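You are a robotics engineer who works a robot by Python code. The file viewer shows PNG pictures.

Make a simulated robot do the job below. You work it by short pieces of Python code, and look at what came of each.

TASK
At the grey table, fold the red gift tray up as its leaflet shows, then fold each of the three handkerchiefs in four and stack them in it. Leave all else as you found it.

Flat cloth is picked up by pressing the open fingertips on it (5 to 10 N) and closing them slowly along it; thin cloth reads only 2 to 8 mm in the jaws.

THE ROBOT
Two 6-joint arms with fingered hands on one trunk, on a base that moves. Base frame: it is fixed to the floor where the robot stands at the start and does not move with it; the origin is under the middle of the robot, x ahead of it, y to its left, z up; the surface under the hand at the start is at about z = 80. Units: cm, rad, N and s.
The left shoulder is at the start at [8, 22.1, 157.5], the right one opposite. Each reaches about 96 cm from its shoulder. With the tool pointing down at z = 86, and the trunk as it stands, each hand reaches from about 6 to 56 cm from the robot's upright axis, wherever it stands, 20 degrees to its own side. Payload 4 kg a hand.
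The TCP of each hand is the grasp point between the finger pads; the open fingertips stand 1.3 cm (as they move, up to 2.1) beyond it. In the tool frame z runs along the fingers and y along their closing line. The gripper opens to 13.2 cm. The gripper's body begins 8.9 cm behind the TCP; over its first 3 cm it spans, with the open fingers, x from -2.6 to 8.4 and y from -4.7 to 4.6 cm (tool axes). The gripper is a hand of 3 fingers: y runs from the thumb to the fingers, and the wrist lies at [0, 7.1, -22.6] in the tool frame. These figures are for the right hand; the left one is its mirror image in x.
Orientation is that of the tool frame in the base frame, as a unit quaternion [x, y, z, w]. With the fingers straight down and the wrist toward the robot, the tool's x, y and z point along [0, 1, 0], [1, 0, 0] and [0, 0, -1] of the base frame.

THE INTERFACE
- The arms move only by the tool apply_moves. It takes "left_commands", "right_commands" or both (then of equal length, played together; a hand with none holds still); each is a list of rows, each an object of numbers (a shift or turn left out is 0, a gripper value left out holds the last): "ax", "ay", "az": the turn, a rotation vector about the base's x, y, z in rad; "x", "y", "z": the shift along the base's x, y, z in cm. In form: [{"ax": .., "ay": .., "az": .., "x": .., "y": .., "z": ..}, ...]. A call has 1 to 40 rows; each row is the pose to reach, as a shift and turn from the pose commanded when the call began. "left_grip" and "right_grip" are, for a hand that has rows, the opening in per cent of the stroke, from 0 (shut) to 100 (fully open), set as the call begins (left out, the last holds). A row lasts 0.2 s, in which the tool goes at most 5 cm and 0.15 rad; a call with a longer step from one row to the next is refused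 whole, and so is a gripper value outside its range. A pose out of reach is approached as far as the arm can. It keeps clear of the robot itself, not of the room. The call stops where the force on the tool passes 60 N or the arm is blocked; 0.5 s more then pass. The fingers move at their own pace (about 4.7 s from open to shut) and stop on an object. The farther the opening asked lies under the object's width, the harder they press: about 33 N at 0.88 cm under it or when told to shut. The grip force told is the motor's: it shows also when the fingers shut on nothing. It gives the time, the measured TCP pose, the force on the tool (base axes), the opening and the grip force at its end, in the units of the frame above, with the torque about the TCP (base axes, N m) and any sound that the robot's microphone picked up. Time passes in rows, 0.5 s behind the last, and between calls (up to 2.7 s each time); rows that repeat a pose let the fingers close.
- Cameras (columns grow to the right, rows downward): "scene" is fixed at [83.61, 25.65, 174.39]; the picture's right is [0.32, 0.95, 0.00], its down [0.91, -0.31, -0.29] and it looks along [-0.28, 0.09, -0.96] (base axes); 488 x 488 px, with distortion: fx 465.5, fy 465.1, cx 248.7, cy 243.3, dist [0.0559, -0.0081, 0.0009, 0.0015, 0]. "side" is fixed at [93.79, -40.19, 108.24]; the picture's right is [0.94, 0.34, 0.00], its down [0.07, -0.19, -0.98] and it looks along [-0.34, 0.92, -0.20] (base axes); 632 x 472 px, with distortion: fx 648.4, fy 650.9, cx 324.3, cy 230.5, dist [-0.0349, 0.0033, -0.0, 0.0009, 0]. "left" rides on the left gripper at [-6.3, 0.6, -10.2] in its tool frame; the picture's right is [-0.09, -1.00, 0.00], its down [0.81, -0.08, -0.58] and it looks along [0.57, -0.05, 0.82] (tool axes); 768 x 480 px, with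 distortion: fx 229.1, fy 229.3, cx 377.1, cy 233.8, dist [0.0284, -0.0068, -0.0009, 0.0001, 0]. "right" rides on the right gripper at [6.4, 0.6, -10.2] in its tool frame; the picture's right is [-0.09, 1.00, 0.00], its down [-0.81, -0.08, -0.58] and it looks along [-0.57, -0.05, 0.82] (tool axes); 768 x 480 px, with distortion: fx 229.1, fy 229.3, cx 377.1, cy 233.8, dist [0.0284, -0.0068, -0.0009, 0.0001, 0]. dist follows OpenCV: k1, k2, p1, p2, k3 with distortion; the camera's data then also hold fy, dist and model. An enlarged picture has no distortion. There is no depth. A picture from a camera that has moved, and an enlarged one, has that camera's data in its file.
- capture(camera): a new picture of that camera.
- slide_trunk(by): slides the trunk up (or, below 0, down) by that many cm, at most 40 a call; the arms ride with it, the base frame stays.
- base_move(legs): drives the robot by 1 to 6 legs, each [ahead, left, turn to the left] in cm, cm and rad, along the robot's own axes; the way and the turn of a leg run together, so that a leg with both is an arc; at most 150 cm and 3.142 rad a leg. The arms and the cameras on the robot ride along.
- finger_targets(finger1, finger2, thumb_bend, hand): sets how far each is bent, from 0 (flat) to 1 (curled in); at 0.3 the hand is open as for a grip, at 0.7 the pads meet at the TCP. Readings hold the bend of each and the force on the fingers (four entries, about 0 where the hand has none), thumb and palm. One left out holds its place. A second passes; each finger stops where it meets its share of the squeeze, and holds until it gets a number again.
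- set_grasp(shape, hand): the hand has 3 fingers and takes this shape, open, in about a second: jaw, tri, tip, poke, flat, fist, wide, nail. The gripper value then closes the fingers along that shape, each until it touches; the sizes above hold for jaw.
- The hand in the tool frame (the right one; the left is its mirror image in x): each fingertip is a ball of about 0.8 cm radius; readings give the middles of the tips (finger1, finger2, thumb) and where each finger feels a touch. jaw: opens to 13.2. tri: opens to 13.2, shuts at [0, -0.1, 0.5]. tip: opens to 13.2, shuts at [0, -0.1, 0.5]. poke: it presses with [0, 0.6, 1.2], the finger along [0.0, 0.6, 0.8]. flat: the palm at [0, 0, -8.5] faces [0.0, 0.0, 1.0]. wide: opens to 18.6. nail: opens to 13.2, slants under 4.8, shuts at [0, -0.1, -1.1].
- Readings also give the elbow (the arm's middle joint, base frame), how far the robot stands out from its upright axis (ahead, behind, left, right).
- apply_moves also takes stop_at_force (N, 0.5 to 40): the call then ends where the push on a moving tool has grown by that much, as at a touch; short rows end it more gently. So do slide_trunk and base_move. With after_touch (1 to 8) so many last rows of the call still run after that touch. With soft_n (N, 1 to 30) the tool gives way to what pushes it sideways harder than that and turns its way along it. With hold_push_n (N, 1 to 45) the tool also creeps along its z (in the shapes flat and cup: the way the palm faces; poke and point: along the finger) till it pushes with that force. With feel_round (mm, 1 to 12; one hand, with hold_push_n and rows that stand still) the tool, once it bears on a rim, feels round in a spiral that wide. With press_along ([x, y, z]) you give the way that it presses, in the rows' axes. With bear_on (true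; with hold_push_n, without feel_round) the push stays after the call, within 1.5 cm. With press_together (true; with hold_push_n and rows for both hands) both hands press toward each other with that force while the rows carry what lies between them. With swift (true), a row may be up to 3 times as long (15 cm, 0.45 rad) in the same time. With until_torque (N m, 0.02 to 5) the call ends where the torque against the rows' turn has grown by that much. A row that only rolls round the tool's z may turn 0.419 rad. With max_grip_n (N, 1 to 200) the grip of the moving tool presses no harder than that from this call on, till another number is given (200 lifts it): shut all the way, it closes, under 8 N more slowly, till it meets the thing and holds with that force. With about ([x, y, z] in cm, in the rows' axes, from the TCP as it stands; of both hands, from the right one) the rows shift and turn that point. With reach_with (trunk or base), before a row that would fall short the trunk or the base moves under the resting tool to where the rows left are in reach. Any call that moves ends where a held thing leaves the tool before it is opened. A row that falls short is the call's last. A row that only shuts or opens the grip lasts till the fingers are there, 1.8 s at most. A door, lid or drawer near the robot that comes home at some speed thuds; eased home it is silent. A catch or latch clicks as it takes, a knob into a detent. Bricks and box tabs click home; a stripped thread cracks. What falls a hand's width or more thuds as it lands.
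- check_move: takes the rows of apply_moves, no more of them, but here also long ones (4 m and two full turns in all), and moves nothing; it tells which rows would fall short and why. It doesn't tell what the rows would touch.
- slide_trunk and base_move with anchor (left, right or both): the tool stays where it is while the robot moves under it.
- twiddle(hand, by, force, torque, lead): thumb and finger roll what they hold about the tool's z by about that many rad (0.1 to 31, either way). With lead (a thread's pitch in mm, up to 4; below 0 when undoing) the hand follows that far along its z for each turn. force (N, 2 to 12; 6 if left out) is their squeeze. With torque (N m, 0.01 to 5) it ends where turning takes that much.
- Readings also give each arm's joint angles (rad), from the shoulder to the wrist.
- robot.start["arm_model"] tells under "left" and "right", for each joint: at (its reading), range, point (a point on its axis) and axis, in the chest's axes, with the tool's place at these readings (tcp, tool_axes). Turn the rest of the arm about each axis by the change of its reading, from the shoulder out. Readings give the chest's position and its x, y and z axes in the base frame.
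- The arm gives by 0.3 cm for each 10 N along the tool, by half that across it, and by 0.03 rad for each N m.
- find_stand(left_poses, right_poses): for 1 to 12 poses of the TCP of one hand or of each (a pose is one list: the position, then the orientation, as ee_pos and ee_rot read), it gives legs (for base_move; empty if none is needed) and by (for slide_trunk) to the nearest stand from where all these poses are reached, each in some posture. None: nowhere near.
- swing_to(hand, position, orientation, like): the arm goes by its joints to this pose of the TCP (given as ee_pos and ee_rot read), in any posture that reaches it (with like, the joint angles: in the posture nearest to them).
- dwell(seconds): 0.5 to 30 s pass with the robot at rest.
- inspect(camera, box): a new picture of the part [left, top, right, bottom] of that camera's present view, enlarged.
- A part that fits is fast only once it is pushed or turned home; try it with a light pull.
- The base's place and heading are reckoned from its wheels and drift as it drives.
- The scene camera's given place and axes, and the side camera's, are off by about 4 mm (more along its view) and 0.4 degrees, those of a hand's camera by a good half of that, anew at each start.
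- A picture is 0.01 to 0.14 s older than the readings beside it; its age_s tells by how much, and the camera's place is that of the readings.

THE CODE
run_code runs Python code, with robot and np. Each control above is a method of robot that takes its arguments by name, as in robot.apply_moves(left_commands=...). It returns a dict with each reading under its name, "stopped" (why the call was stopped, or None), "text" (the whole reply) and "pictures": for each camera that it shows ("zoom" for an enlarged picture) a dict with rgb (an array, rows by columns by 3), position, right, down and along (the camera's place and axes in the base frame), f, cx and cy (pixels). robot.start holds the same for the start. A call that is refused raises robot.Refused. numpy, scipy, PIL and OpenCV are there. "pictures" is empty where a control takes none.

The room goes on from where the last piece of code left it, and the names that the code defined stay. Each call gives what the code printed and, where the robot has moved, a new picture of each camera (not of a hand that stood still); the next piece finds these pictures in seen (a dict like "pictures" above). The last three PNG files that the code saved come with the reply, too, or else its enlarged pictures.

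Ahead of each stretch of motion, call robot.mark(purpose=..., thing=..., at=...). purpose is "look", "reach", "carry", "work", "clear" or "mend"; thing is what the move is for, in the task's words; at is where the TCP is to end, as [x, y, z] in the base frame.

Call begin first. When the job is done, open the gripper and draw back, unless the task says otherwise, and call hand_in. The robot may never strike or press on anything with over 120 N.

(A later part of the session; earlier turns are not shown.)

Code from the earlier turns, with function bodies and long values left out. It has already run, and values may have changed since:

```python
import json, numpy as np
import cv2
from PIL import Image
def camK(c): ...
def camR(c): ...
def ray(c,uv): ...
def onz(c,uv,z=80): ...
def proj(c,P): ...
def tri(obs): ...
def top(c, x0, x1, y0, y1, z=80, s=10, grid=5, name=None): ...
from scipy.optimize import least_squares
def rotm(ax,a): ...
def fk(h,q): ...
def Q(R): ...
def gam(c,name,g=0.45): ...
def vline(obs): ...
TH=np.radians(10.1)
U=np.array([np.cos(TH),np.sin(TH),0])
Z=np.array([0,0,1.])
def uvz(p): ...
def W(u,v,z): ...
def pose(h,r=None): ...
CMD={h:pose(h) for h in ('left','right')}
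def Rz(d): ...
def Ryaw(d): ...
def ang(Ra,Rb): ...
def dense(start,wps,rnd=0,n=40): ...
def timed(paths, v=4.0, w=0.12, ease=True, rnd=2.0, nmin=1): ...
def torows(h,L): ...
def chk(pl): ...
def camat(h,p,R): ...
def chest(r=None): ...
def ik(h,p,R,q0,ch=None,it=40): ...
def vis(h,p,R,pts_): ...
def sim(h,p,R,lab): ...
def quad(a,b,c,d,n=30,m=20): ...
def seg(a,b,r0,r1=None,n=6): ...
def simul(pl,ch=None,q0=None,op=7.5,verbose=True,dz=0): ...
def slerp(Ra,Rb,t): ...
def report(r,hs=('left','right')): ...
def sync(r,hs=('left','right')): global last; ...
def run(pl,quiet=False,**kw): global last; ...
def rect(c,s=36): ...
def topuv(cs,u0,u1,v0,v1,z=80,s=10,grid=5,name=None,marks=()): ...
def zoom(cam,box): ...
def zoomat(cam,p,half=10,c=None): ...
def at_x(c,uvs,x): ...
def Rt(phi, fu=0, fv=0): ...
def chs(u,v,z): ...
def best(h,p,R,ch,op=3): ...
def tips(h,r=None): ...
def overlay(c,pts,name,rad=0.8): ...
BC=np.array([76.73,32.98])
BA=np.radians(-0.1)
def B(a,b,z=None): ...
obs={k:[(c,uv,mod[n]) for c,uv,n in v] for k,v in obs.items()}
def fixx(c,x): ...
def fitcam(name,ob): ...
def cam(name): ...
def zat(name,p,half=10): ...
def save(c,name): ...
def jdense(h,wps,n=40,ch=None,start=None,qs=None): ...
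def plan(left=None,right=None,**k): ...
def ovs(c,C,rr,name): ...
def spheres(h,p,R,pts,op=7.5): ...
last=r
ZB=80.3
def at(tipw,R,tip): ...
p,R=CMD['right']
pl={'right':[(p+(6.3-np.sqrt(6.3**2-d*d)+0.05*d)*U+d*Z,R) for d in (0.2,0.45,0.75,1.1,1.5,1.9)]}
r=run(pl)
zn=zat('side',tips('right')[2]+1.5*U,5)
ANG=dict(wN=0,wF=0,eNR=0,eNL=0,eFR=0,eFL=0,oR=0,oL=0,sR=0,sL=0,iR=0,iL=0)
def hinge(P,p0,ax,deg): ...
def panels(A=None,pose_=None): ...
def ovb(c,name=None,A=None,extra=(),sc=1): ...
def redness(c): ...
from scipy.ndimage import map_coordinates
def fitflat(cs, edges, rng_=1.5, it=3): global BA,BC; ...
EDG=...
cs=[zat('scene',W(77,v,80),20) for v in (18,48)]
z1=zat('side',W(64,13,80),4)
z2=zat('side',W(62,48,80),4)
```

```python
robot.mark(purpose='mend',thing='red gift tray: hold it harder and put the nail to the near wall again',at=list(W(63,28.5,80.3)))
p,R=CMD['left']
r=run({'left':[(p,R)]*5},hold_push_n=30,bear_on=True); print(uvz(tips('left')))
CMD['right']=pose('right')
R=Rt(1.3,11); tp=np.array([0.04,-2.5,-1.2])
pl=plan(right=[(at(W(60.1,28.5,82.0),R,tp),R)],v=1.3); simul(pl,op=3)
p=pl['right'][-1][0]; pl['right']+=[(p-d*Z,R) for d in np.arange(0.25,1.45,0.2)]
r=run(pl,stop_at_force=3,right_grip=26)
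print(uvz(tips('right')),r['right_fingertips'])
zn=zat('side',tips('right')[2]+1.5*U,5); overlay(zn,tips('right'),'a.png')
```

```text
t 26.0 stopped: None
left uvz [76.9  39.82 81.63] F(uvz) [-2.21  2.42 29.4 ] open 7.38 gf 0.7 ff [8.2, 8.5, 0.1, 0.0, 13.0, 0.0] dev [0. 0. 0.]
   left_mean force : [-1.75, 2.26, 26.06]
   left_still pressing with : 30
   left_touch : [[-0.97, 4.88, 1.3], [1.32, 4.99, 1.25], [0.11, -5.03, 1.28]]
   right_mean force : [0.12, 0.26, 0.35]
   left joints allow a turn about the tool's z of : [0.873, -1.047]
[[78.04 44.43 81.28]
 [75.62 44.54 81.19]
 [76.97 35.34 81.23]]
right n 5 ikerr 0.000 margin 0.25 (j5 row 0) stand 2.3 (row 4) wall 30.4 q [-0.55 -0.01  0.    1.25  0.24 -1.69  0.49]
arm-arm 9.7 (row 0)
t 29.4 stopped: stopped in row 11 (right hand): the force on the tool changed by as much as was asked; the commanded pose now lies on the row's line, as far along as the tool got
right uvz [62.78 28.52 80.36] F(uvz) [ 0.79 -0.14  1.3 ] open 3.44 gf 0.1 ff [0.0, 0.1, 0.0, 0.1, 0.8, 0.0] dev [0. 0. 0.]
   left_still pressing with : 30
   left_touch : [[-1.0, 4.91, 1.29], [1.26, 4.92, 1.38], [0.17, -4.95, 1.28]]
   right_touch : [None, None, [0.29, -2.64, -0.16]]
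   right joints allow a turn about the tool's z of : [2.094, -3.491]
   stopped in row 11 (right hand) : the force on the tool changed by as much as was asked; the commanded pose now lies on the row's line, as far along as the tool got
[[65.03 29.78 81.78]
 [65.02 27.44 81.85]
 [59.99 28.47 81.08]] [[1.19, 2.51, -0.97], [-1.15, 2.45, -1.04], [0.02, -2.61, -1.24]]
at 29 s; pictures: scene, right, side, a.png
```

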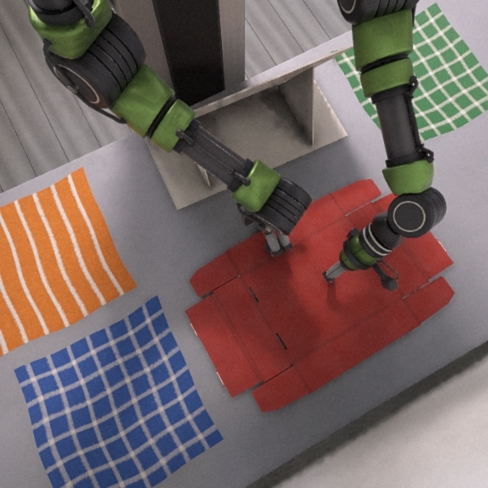

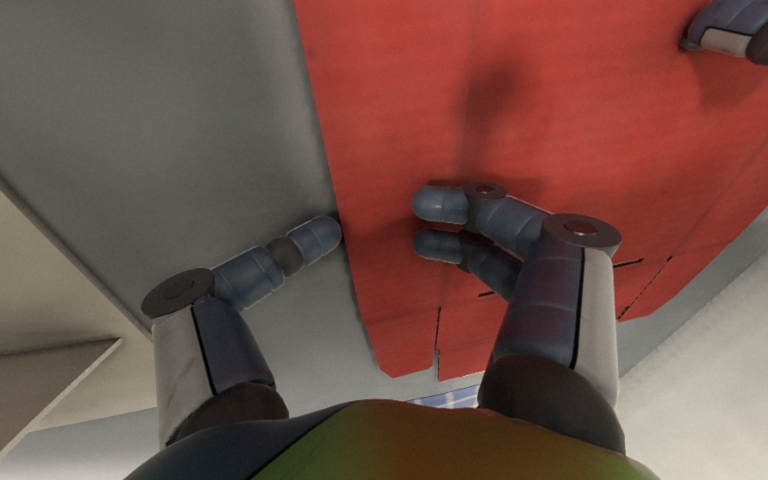

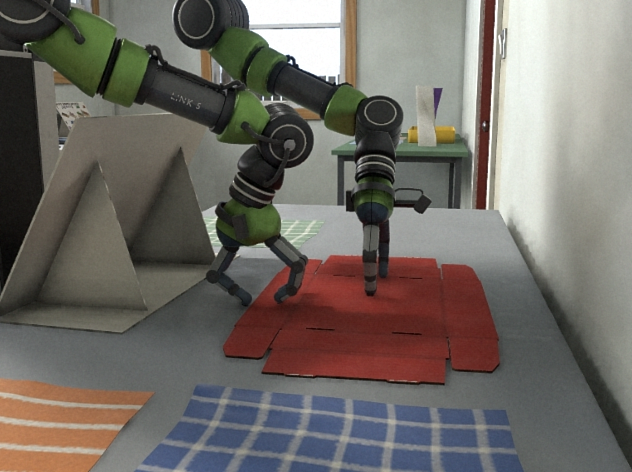

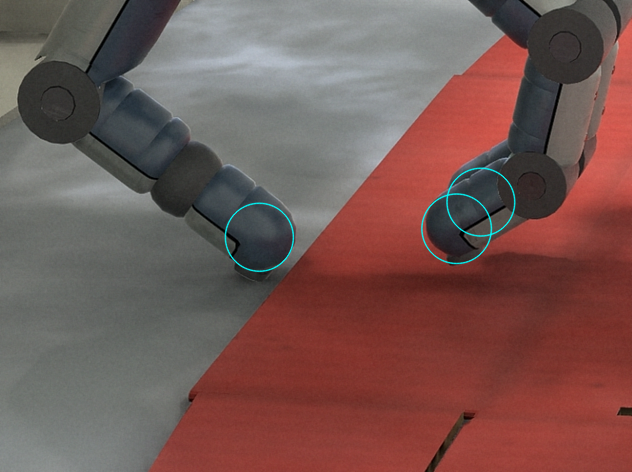

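```python
robot.mark(purpose='work',thing='near long wall of the tray: get the nail under it and fold it up',at=list(W(69,28,86)))
p,R=CMD['right']
pl={'right':[(p+d*U+0.03*Z,R) for d in (0.15,0.3,0.3,0.3,0.3,0.3,0.3)]}
r=run(pl,hold_push_n=9,press_along=[float(a) for a in U])
def touches(h):
    p,R=pose(h); return [None if t is None else uvz(p+R@np.array(t)) for t in last.get(h+'_touch',[])]
print(uvz(tips('right')),r['right_fingertips'],r['left_contact_force'],touches('right'))
zn=zat('side',tips('right')[2]+1.5*U,5); overlay(zn,tips('right'),'a.png')
cs=[zat('scene',W(77,v,80),20) for v in (18,48)]
fitflat(cs,EDG['F']+EDG['L']+EDG['R']+EDG['ears'],1.0); print(uvz(B(-16.48,-4.2)))
```

```text
t 31.5 stopped: None
right uvz [63.71 28.5  80.5 ] F(uvz) [-10.61   0.87   7.9 ] open 3.51 gf 0.1 ff [0.0, 0.1, 0.0, 0.1, 13.9, 0.1] dev [0. 0. 0.]
   left_mean force : [-0.43, 2.17, 28.87]
   left_still pressing with : 30
   left_touch : [[-0.88, 4.86, 1.26], [1.42, 4.91, 1.29], [0.34, -4.98, 1.25]]
   right_mean force : [-7.61, -0.99, 7.25]
   right_touch : [None, None, [-0.08, -2.61, -0.19]]
   right joints allow a turn about the tool's z of : [2.269, -3.491]
[[65.97 29.75 81.89]
 [65.96 27.41 81.96]
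 [60.82 28.41 81.1 ]] [[1.19, 2.51, -0.97], [-1.15, 2.45, -1.04], [-0.02, -2.74, -1.1]] [0.9, 1.8, 28.9] [None, None, array([61.11, 28.35, 80.23])]
blank [77.21 33.01] deg 1.41 n 87 mad 0.01
[60.84 28.4  80.3 ]
at 31 s; pictures: scene, right, side, a.png
```

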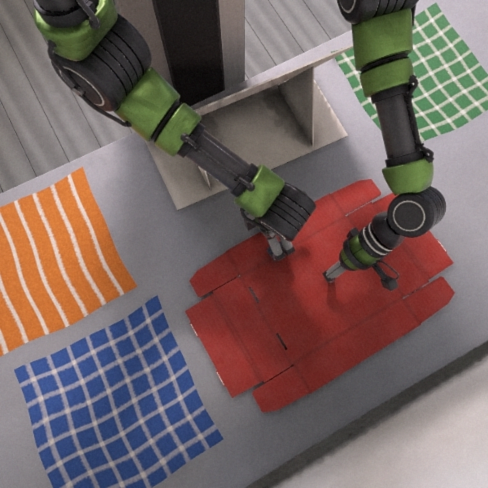

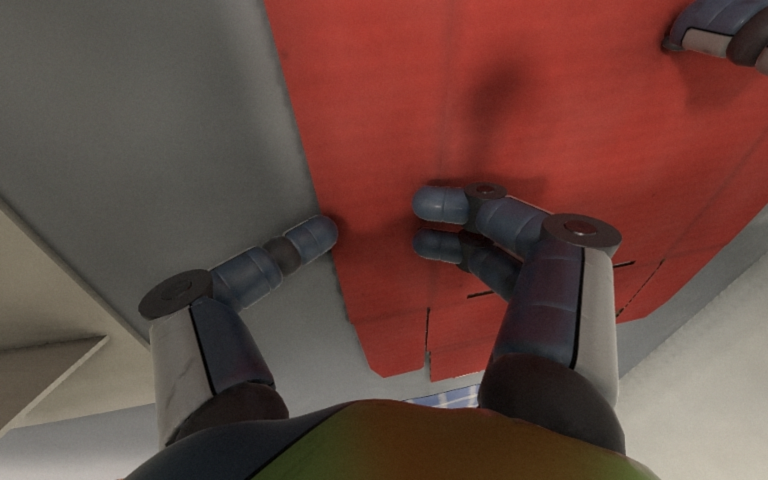

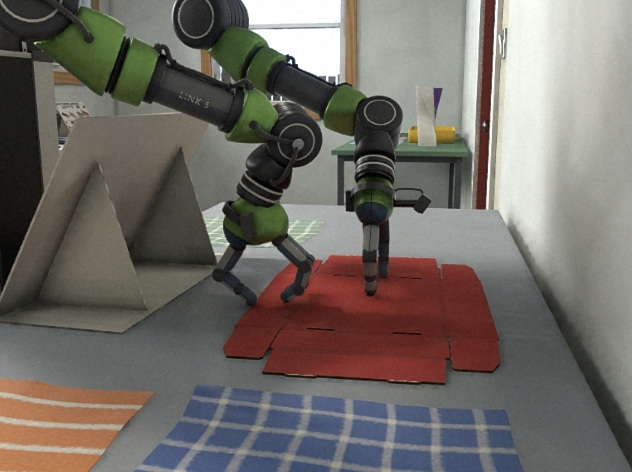

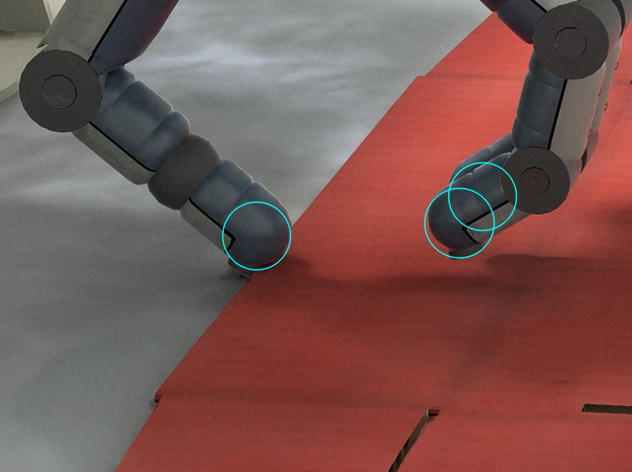

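```python
p,R=CMD['right']
ds=(0.1,0.22,0.36,0.52,0.7,0.9,1.15,1.45,1.8,2.2,2.6,3.0)
pl={'right':[(p+(6.3-np.sqrt(6.3**2-max(d-0.3,0)**2))*U+d*Z,R) for d in ds]}
r=run(pl,hold_push_n=8,press_along=[float(a) for a in U])
print(uvz(tips('right')),r['right_fingertips'],r['left_contact_force'],touches('right'))
zn=zat('side',tips('right')[2]+1.5*U,5); overlay(zn,tips('right'),'a.png')
```

```text
t 34.5 stopped: None
right uvz [65.22 28.51 83.35] F(uvz) [ 0.08 -0.12  0.2 ] open 3.47 gf 0.0 ff [0.0, 0.1, 0.0, 0.0, 0.0, 0.1] dev [0. 0. 0.]
   left_still pressing with : 30
   left_touch : [[-1.08, 4.91, 1.3], [1.31, 4.85, 1.28], [0.19, -5.02, 1.34]]
   right joints allow a turn about the tool's z of : [2.269, -3.491]
[[67.47 29.77 84.77]
 [67.46 27.43 84.84]
 [62.32 28.49 84.  ]] [[1.19, 2.51, -0.97], [-1.15, 2.45, -1.04], [0.05, -2.72, -1.19]] [0.0, 2.6, 31.2] []
at 34 s; pictures: scene, right, side, a.png
```

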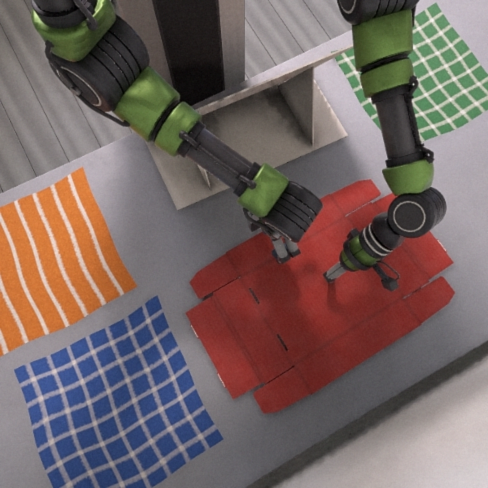

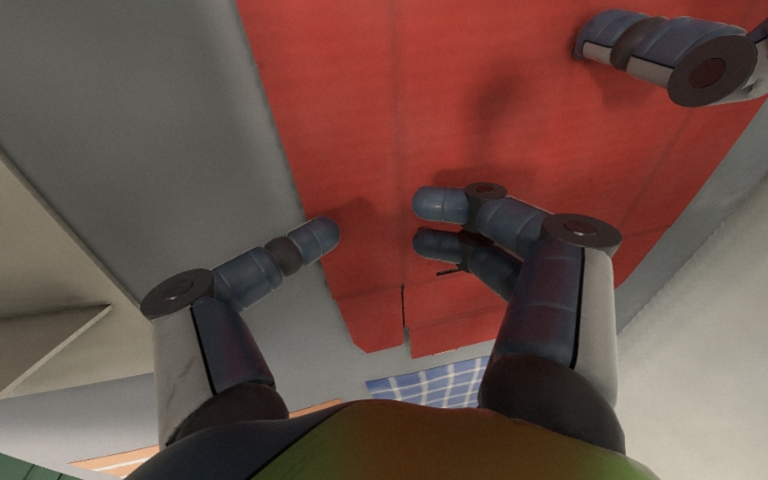

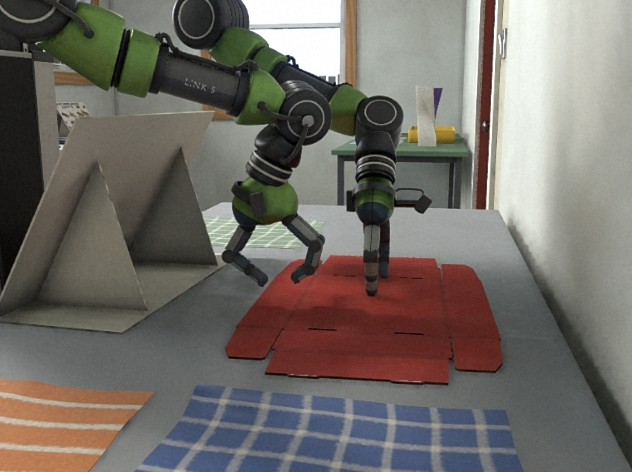

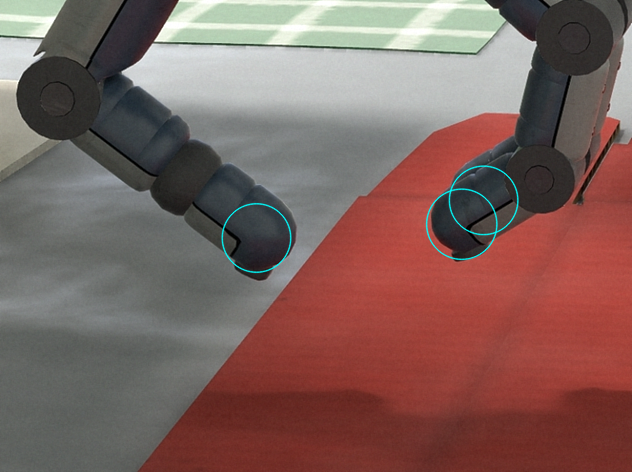

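```python
print(r['text'][-900:])
cs=[zat('scene',W(77,v,80),20) for v in (18,48)]
fitflat(cs,EDG['F']+EDG['L']+EDG['R']+EDG['ears'],1.0); print(uvz(B(-16.48,-4.2)))
z1=zat('side',W(64,13,80),4); ovb(z1,'a.png',sc=1.5)
z1=zat('side',W(90,13,80),4); ovb(z1,'b.png',sc=1.5)
z1=zat('right',B(-16.48,-8),4); ovb(z1,'c.png',sc=1.3)
```

```text
]]
left_joint angles: [-0.199, 0.208, 0.0, 0.942, 0.773, -1.112, 1.443]
left_elbow: [37.8, 60.6, 121.6]
right_ee_pos: [59.21, 39.51, 83.35]
right_ee_rot: [0.629, 0.771, 0.072, 0.062]
right_contact_force: [0.1, -0.1, 0.2]
right_moment: [-0.02, 0.02, -0.01]
right_opening: 3.47
right_grip_force: 0.0
right_shape: nail
right_bend: [0.64, 0.64, 0.48]
right_finger forces: [0.0, 0.1, 0.0, 0.0, 0.0, 0.1]
right_fingertips: [[1.19, 2.51, -0.97], [-1.15, 2.45, -1.04], [0.05, -2.72, -1.19]]
right_joint angles: [-0.513, 0.017, 0.0, 1.269, 0.227, -1.742, 0.466]
right_elbow: [37.2, 20.2, 120.1]
right joints allow a turn about the tool's z of: [2.269, -3.491]
trunk travel left (down, up): [-82.8, 1.2]
robot x, y, heading: [22.23, 37.85, 0.169]
stands out: [57.0, 29.0, 30.0, 32.0]
chest position: [22.11, 37.84, 157.52]
chest axes: [[0.9861, 0.1662, 0.0007], [-0.1662, 0.9861, 0.0], [-0.0007, -0.0001, 1.0]]
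blank [77.36 32.99] deg 1.79 n 87 mad 0.01
[61.02 28.27 80.3 ]
at 34 s; pictures: a.png, b.png, c.png
```

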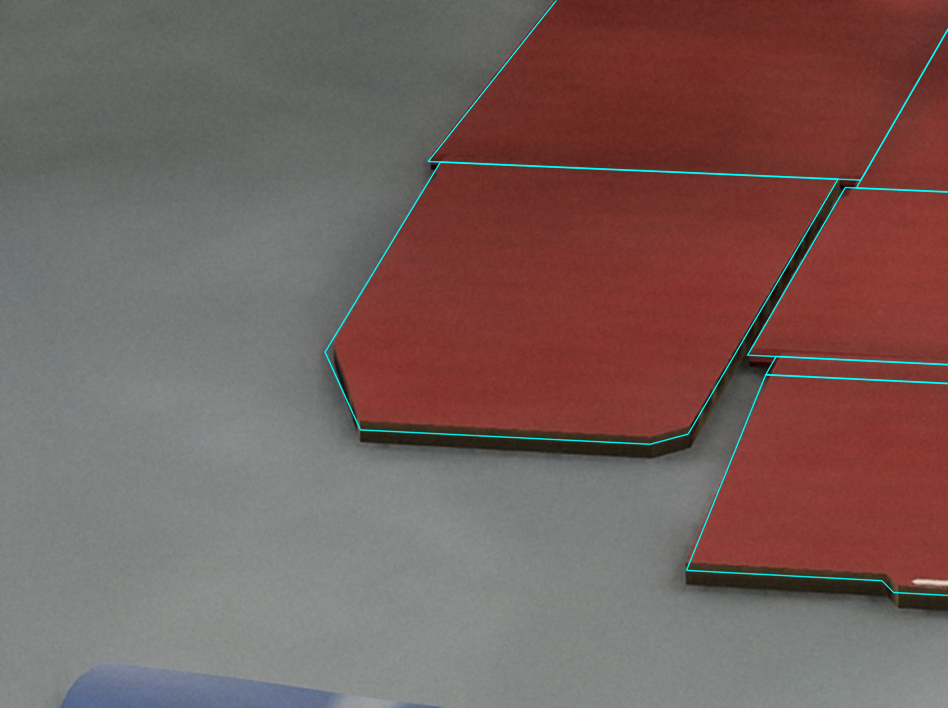

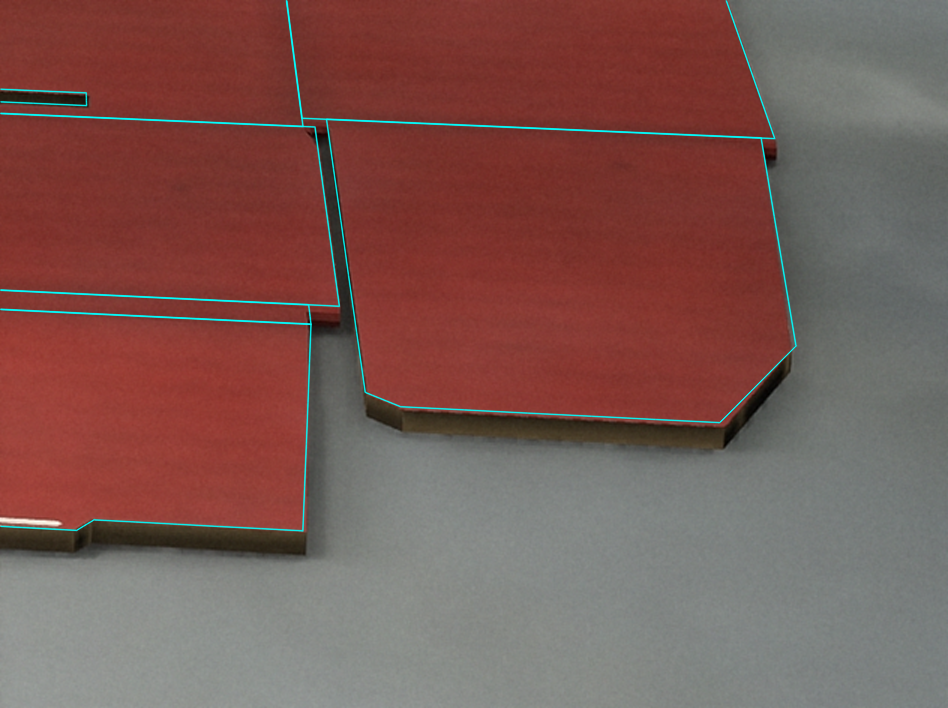

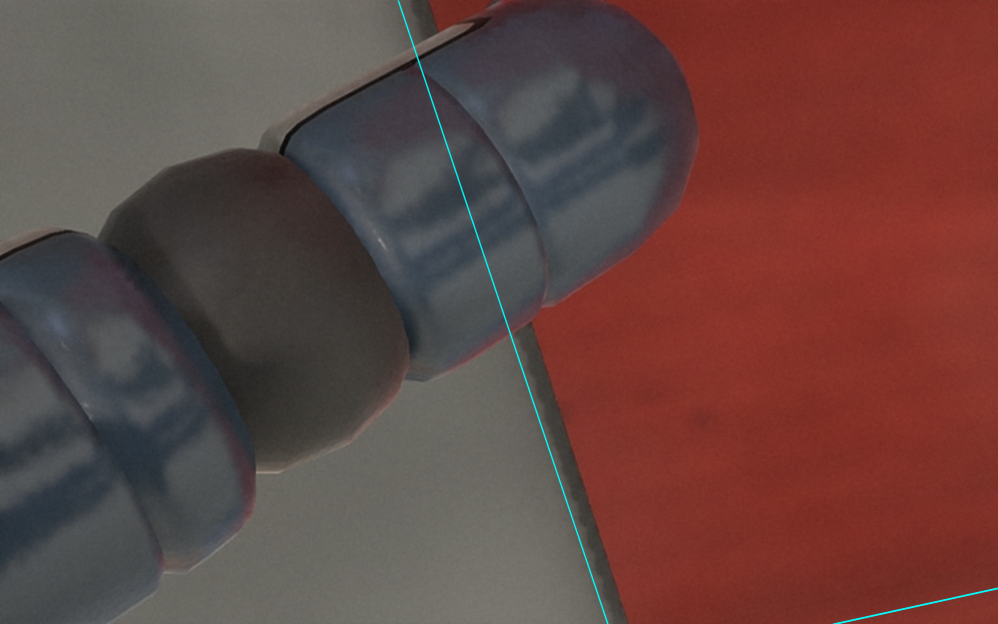

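```python
CMD['right']=pose('right')
R=Rt(1.8,4); tp=np.array([-0.03,-7.45,0.37])
robot.mark(purpose='mend',thing='near long wall of the tray: set the thumb pad against its edge',at=list(at(W(60.3,29,80.85),R,tp)))
pl=plan(right=[(at(W(60.3,29,82.6),R,tp),R)],v=0.3,w=0.02); simul(pl,op=7.5); print(len(pl['right']))
r=run(pl,right_grip=100)
print(uvz(tips('right')),r['right_fingertips'])
p=CMD['right'][0]; e=W(60.35,29,0)-tips('right')[2]; e[2]=0
pl={'right':[(p+e-d*Z,R) for d in (0.5,1.0,1.3,1.5,1.7,1.9,2.1,2.3)]}
r=run(pl,stop_at_force=4)
print(uvz(tips('right')),r['right_fingertips'],touches('right'))
zn=zat('side',tips('right')[2]+1.5*U,5); overlay(zn,tips('right'),'a.png',0.85)
```

```text
right n 11 ikerr 0.000 margin 0.18 (j5 row 10) stand 3.7 (row 0) wall 25.0 q [-0.47  0.17  0.    1.07  0.25 -1.83  0.42]
arm-arm 1.1 (row 10)
11
t 37.7 stopped: None
right uvz [67.81 29.32 83.42] F(uvz) [ 0.18 -0.13  0.4 ] open 13.2 gf 0.2 ff [0.0, 0.0, 0.0, 0.0, 0.0, 0.0] dev [ 0.1   0.08 -0.07]
   left_still pressing with : 30
   left_touch : [[-0.99, 4.92, 1.37], [1.23, 4.94, 1.25], [0.15, -5.03, 1.3]]
   right joints allow a turn about the tool's z of : [2.443, -3.491]
[[75.19 30.72 83.5 ]
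 [75.21 28.33 83.45]
 [60.36 29.17 82.49]] [[1.21, 7.4, 0.43], [-1.18, 7.35, 0.5], [0.04, -7.5, 0.4]]
t 39.9 stopped: stopped in row 8 (right hand): the force on the tool changed by as much as was asked; the commanded pose now lies on the row's line, as far along as the tool got
right uvz [67.79 29.1  81.68] F(uvz) [0.37 0.34 2.4 ] open 13.19 gf 0.1 ff [0.0, 0.1, 0.0, 0.1, 1.6, 0.0] dev [0. 0. 0.]
   left_still pressing with : 30
   left_touch : [[-1.0, 4.87, 1.28], [1.28, 4.84, 1.3], [0.18, -4.96, 1.35]]
   right_touch : [None, None, [-0.03, -7.63, 1.11]]
   right joints allow a turn about the tool's z of : [2.443, -3.491]
   stopped in row 8 (right hand) : the force on the tool changed by as much as was asked; the commanded pose now lies on the row's line, as far along as the tool got
[[75.17 30.5  81.73]
 [75.19 28.1  81.68]
 [60.34 28.95 80.79]] [[1.21, 7.4, 0.43], [-1.18, 7.35, 0.5], [0.04, -7.5, 0.4]] [None, None, array([60.26, 28.87, 80.07])]
at 40 s; pictures: scene, right, side, a.png
```

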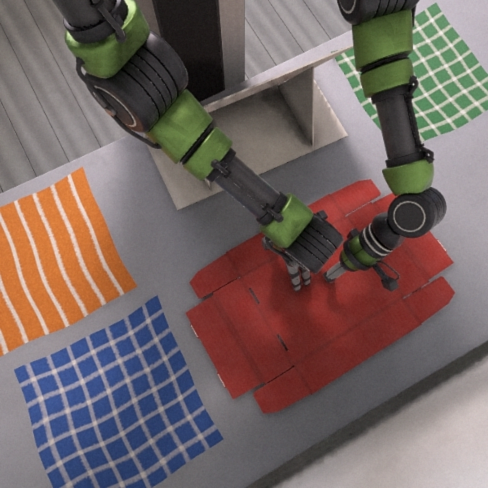

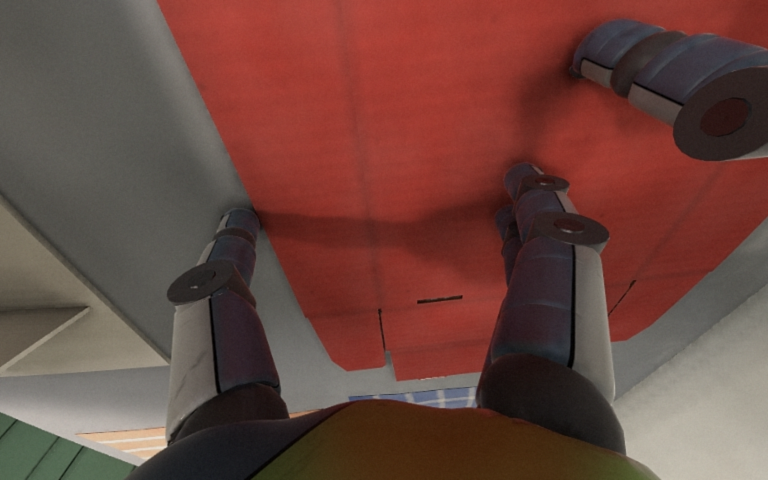

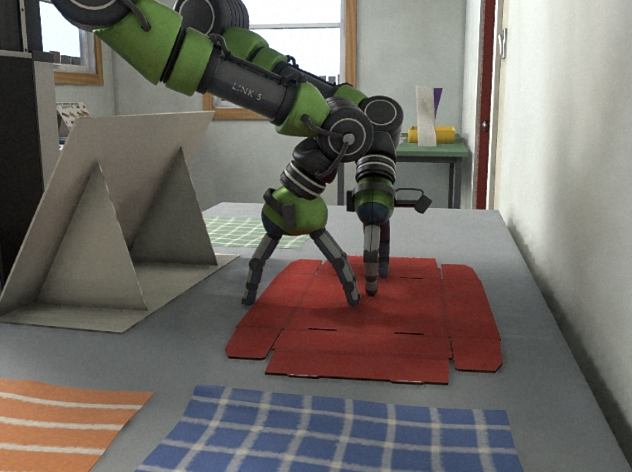

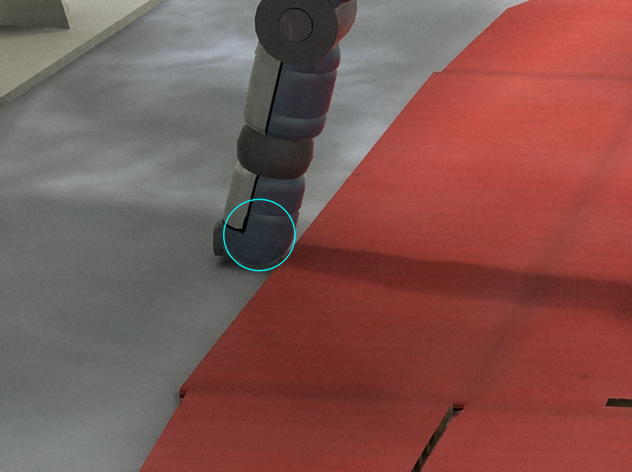

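```python
robot.mark(purpose='work',thing='near long wall of the tray: lift its edge and fold it up',at=list(W(70,27,87)))
def st(h='right'):
    print('   tips',uvz(tips(h)).round(2).tolist(),'touch',touches(h),'other F',uvz(last[('left' if h=='right' else 'right')+'_contact_force']))
def report(r,hs=('left','right')):
    print('t',r.get('t'),'stopped:',(r['stopped'] or '')[:110])
    for h in hs:
        print(h,'uvz',uvz(r[h+'_ee_pos']),'F(uvz)',uvz(r[h+'_contact_force']),'open',r[h+'_opening'],'gf',r[h+'_grip_force'],'ff',r[h+'_finger forces'],'dev',uvz(np.array(r[h+'_ee_pos'])-CMD[h][0]))
    std=set(robot.start.keys())
    for k in r:
        if k not in std and not any(w in k for w in ('_touch','joints allow','mean force','stopped in','still pressing')): print('  ',k,':',r[k])
p,R=CMD['right']; dv=U*np.cos(0.3)-Z*np.sin(0.3)
r=run({'right':[(p+d*U,R) for d in (0.2,0.4,0.5,0.5,0.5,0.5)]},hold_push_n=12,press_along=[float(a) for a in dv]); st()
zn=zat('side',tips('right')[2]+1.5*U,5); overlay(zn,tips('right'),'a.png',0.8)
p,R=CMD['right']
r=run({'right':[(p+d*Z+0.12*d*U,R) for d in (0.3,0.6,0.9)]}); st()
zn=zat('side',tips('right')[2]+1.5*U,5); overlay(zn,tips('right'),'b.png',0.8)
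```

```text
t 41.8 stopped: 
right uvz [68.63 29.06 81.46] F(uvz) [-10.57   0.56   6.1 ] open 13.2 gf 0.0 ff [0.1, 0.0, 0.0, 0.1, 10.8, 0.0] dev [0. 0. 0.]
   tips [[76.01, 30.44, 81.39], [76.02, 28.05, 81.33], [60.73, 28.87, 80.8]] touch [None, None, array([61.13, 28.84, 80.32])] other F [ 2.4  1.5 28.8]
t 43.1 stopped: 
right uvz [69.38 29.11 82.34] F(uvz) [ 1.22 -0.01  1.8 ] open 13.2 gf 0.0 ff [0.0, 0.0, 0.0, 0.0, 1.4, 0.0] dev [ 0.64  0.06 -0.02]
   tips [[76.72, 30.55, 82.24], [76.85, 28.11, 82.24], [62.75, 28.89, 81.09]] touch [None, None, array([62.83, 28.89, 80.37])] other F [-0.67  1.95 32.  ]
at 43 s; pictures: scene, right, side, a.png, b.png
```

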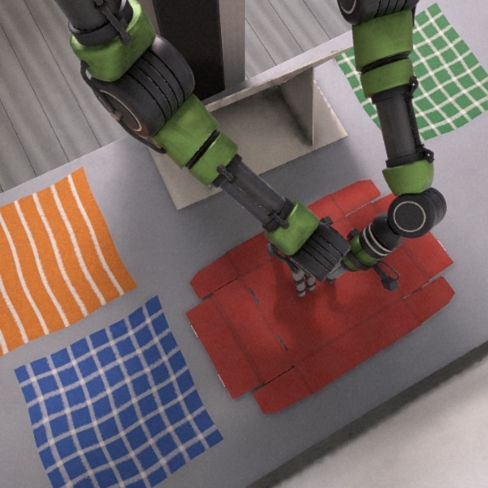

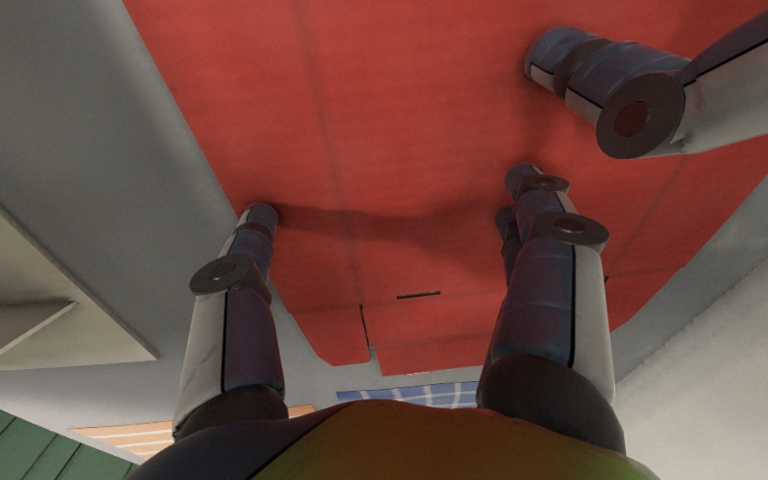

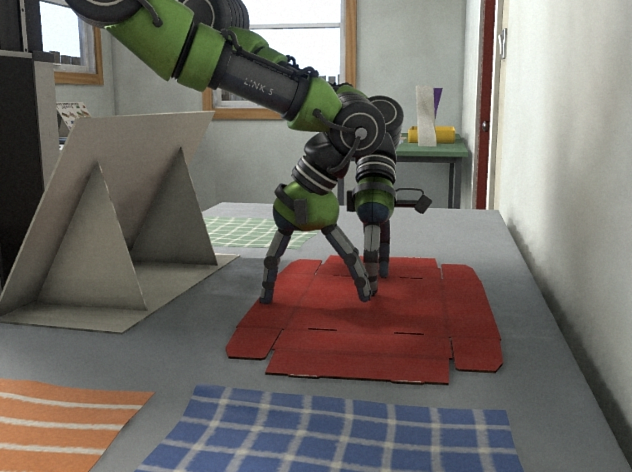

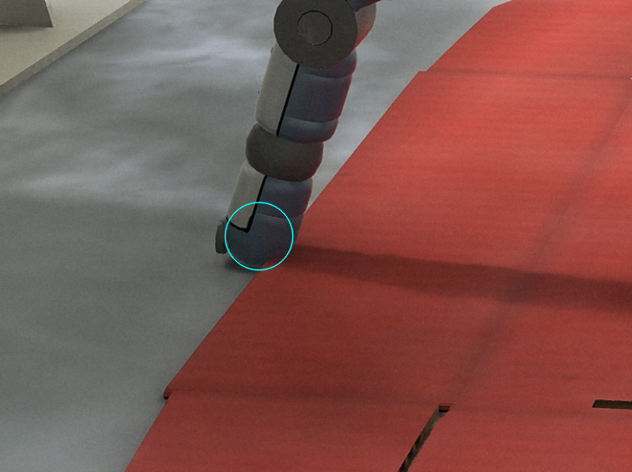

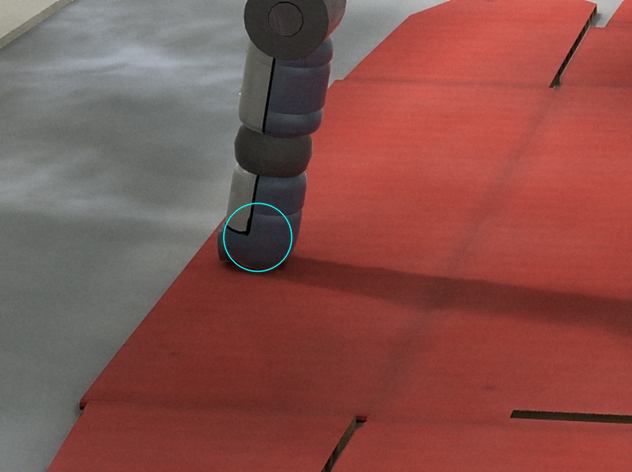

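```python
CMD['right']=pose('right')
cs=[zat('scene',W(77,v,80),20) for v in (18,48)]
fitflat(cs,EDG['F']+EDG['L']+EDG['R']+EDG['ears'],1.0); e=uvz(B(-16.48,4.5)); print(e)
R=Rt(1.8,13); tp=np.array([0.02,-2.6,-1.22]); tgt=at(W(e[0]-0.55,37.5,82.6),R,tp)
robot.mark(purpose='mend',thing='near long wall of the tray: nail to its edge, in line with the hold',at=list(tgt-1.5*Z))
pl=plan(right=[(W(66,29.5,84.2),Rt(1.8,7)),(W(63.5,35,84),Rt(1.8,12)),(tgt,R)],v=0.8,w=0.03,rnd=1.5); simul(pl,op=5); print(len(pl['right']))
simul({'right':[(tgt-1.5*Z,R),(tgt+3.5*Z+3*U,R)]},op=2.7)
```

```text
blank [77.37 32.98] deg 1.82 n 87 mad 0.01
[60.76 36.96 80.3 ]
right n 19 ikerr 0.000 margin 0.19 (j5 row 4) stand 3.7 (row 17) wall 23.7 q [-0.76  0.12  0.    1.12  0.3  -1.61  0.67]
arm-arm 3.1 (row 18)
19
right n 2 ikerr 0.000 margin 0.29 (j5 row 1) stand 3.6 (row 0) wall 30.4 q [-0.71  0.14  0.    1.2   0.28 -1.72  0.66]
arm-arm 2.0 (row 1)
at 43 s; pictures: 149_zoom.png, 151_zoom.png
```

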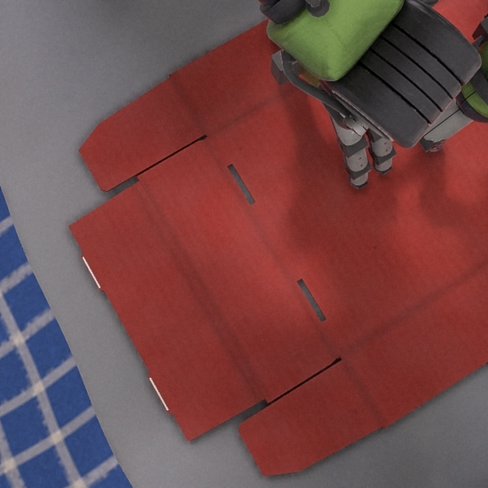

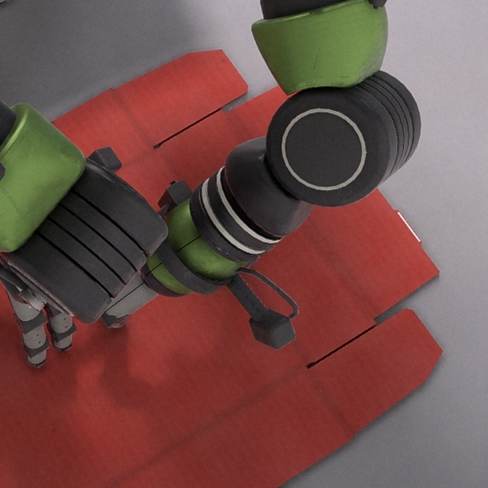

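```python
tgt=at(W(60.35,36,82.6),R,tp)
pl=plan(right=[(W(66,29.5,84.2),Rt(1.8,7)),(W(63.5,34,84),Rt(1.8,12)),(tgt,R)],v=0.75,w=0.03,rnd=1.5)
r=run(pl,right_grip=26); st()
p=CMD['right'][0]; e=W(60.35,36,0)-tips('right')[2]; e[2]=0
r=run({'right':[(p+e-d*Z,R) for d in (0.5,0.9,1.2,1.4,1.6,1.8,2.0,2.2)]},stop_at_force=3); st()
zn=zat('side',tips('right')[2]+1.5*U,5); overlay(zn,tips('right'),'a.png',0.8)
z1=zat('left',tips('right')[2],4); overlay(z1,tips('right'),'b.png',0.8)
```

```text
t 47.2 stopped: 
right uvz [63.09 36.07 81.95] F(uvz) [0.64 0.19 0.9 ] open 3.42 gf 0.0 ff [0.1, 0.1, 0.0, 0.1, 0.0, 0.0] dev [-0.06  0.01 -0.05]
   tips [[65.16, 37.37, 83.58], [65.35, 34.97, 83.65], [60.36, 36.03, 82.51]] touch [] other F [ 0.32  1.77 31.1 ]
t 49.1 stopped: stopped in row 7 (right hand): the force on the tool changed by as much as was asked; the commanded pose now l
right uvz [63.05 36.03 80.45] F(uvz) [0.04 0.2  1.7 ] open 3.43 gf 0.1 ff [0.0, 0.0, 0.0, 0.1, 0.6, 0.1] dev [0. 0. 0.]
   tips [[65.11, 37.33, 82.08], [65.3, 34.92, 82.15], [60.32, 35.99, 81.01]] touch [None, None, array([60.52, 36.4 , 79.98])] other F [ 0.16  1.49 30.8 ]
at 49 s; pictures: scene, right, side, a.png, b.png
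```

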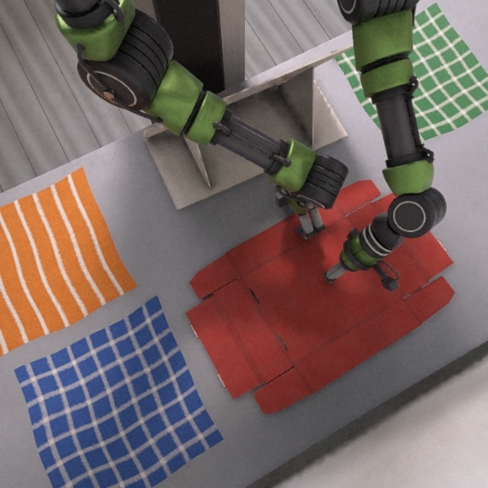

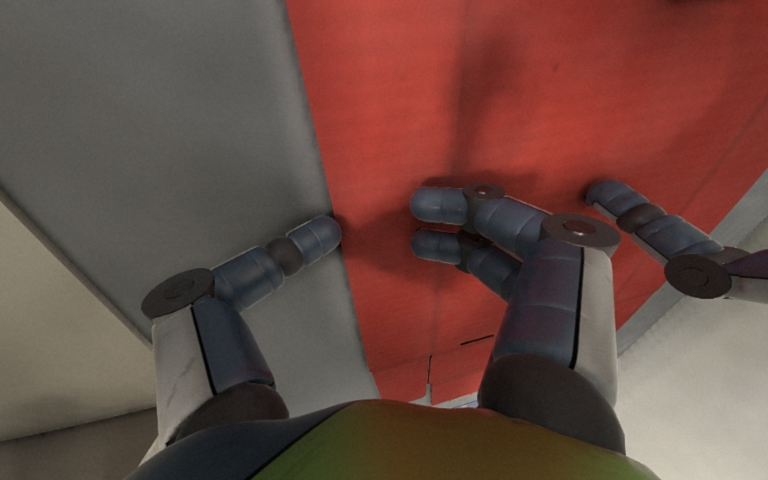

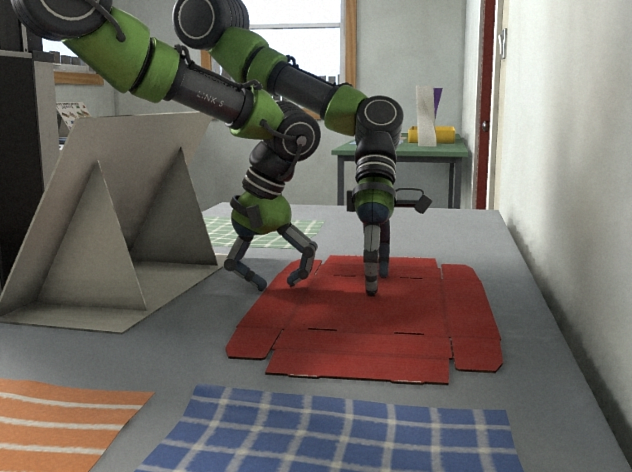

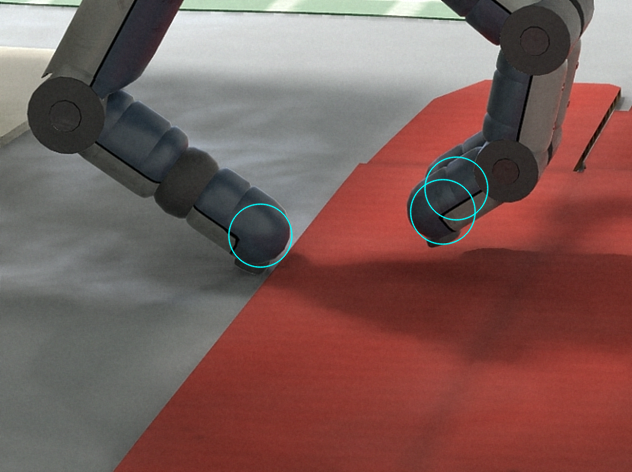

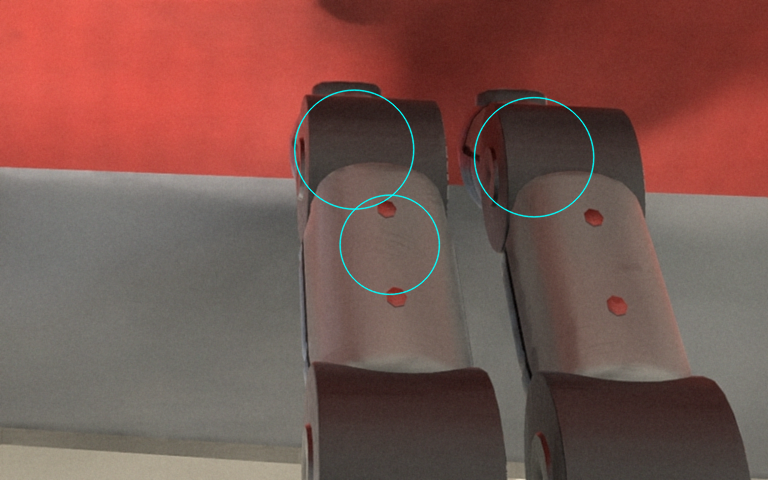

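```python
robot.mark(purpose='work',thing='near long wall of the tray: lift its edge with the nail',at=list(W(65,36,85)))
p,R=CMD['right']; Ub=B(1,0)-B(0,0); fl=lambda v:[float(a) for a in v]
r=run({'right':[(p+d*Ub+0.03*Z,R) for d in (0.3,0.6,0.8,0.9,0.9,0.9)]},hold_push_n=14,press_along=fl(Ub)); st()
ims=[]
def snap(h='right',k=2,half=5):
    zn=zat('side',tips(h)[k]+1.5*U,half); ims.append(zn['rgb'].copy()); return zn
snap()
arc=lambda d:6.3-np.sqrt(6.3**2-max(d-0.35,0)**2)
d0=0
for ds in ((0.3,0.65,1.05,1.5),(2.0,2.5,3.0),(3.5,4.0,4.4)):
    p,R=CMD['right']
    r=run({'right':[(p+(arc(d)-arc(d0))*Ub+(d-d0)*Z,R) for d in ds]},hold_push_n=14,press_along=fl(Ub)); st(); snap(); d0=ds[-1]
    if r['right_finger forces'][4]<4: break
while len(ims)<4: ims.append(ims[-1]*0)
Image.fromarray(np.vstack([np.hstack(ims[:2]),np.hstack(ims[2:4])])).save('a.png')
```

```text
t 51.0 stopped: 
right uvz [63.91 36.01 80.69] F(uvz) [-18.82   0.41  10.7 ] open 3.6 gf 0.0 ff [0.0, 0.1, 0.0, 0.1, 22.9, 0.0] dev [0. 0. 0.]
   tips [[66.0, 37.31, 82.27], [66.19, 34.91, 82.35], [60.75, 35.93, 81.18]] touch [None, None, array([61.09, 35.73, 80.28])] other F [ 5.3   2.41 28.9 ]
t 52.4 stopped: 
right uvz [63.92 35.83 81.77] F(uvz) [-15.    -0.38  -1.4 ] open 3.29 gf 0.1 ff [0.0, 0.1, 0.0, 0.0, 15.5, 0.0] dev [0. 0. 0.]
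   tips [[66.0, 37.13, 83.37], [66.2, 34.73, 83.45], [61.22, 35.71, 82.38]] touch [None, None, array([61.57, 35.8 , 81.5 ])] other F [ 6.87  1.52 29.  ]
t 53.7 stopped: 
right uvz [65.  36.1 83.4] F(uvz) [-0.06  0.21  0.  ] open 3.35 gf 0.1 ff [0.0, 0.1, 0.0, 0.1, 0.0, 0.1] dev [0. 0. 0.]
   tips [[67.07, 37.4, 85.03], [67.25, 34.99, 85.1], [62.23, 35.99, 83.98]] touch [] other F [ 4.04  2.13 29.9 ]
at 54 s; pictures: scene, right, left, side, a.png
```

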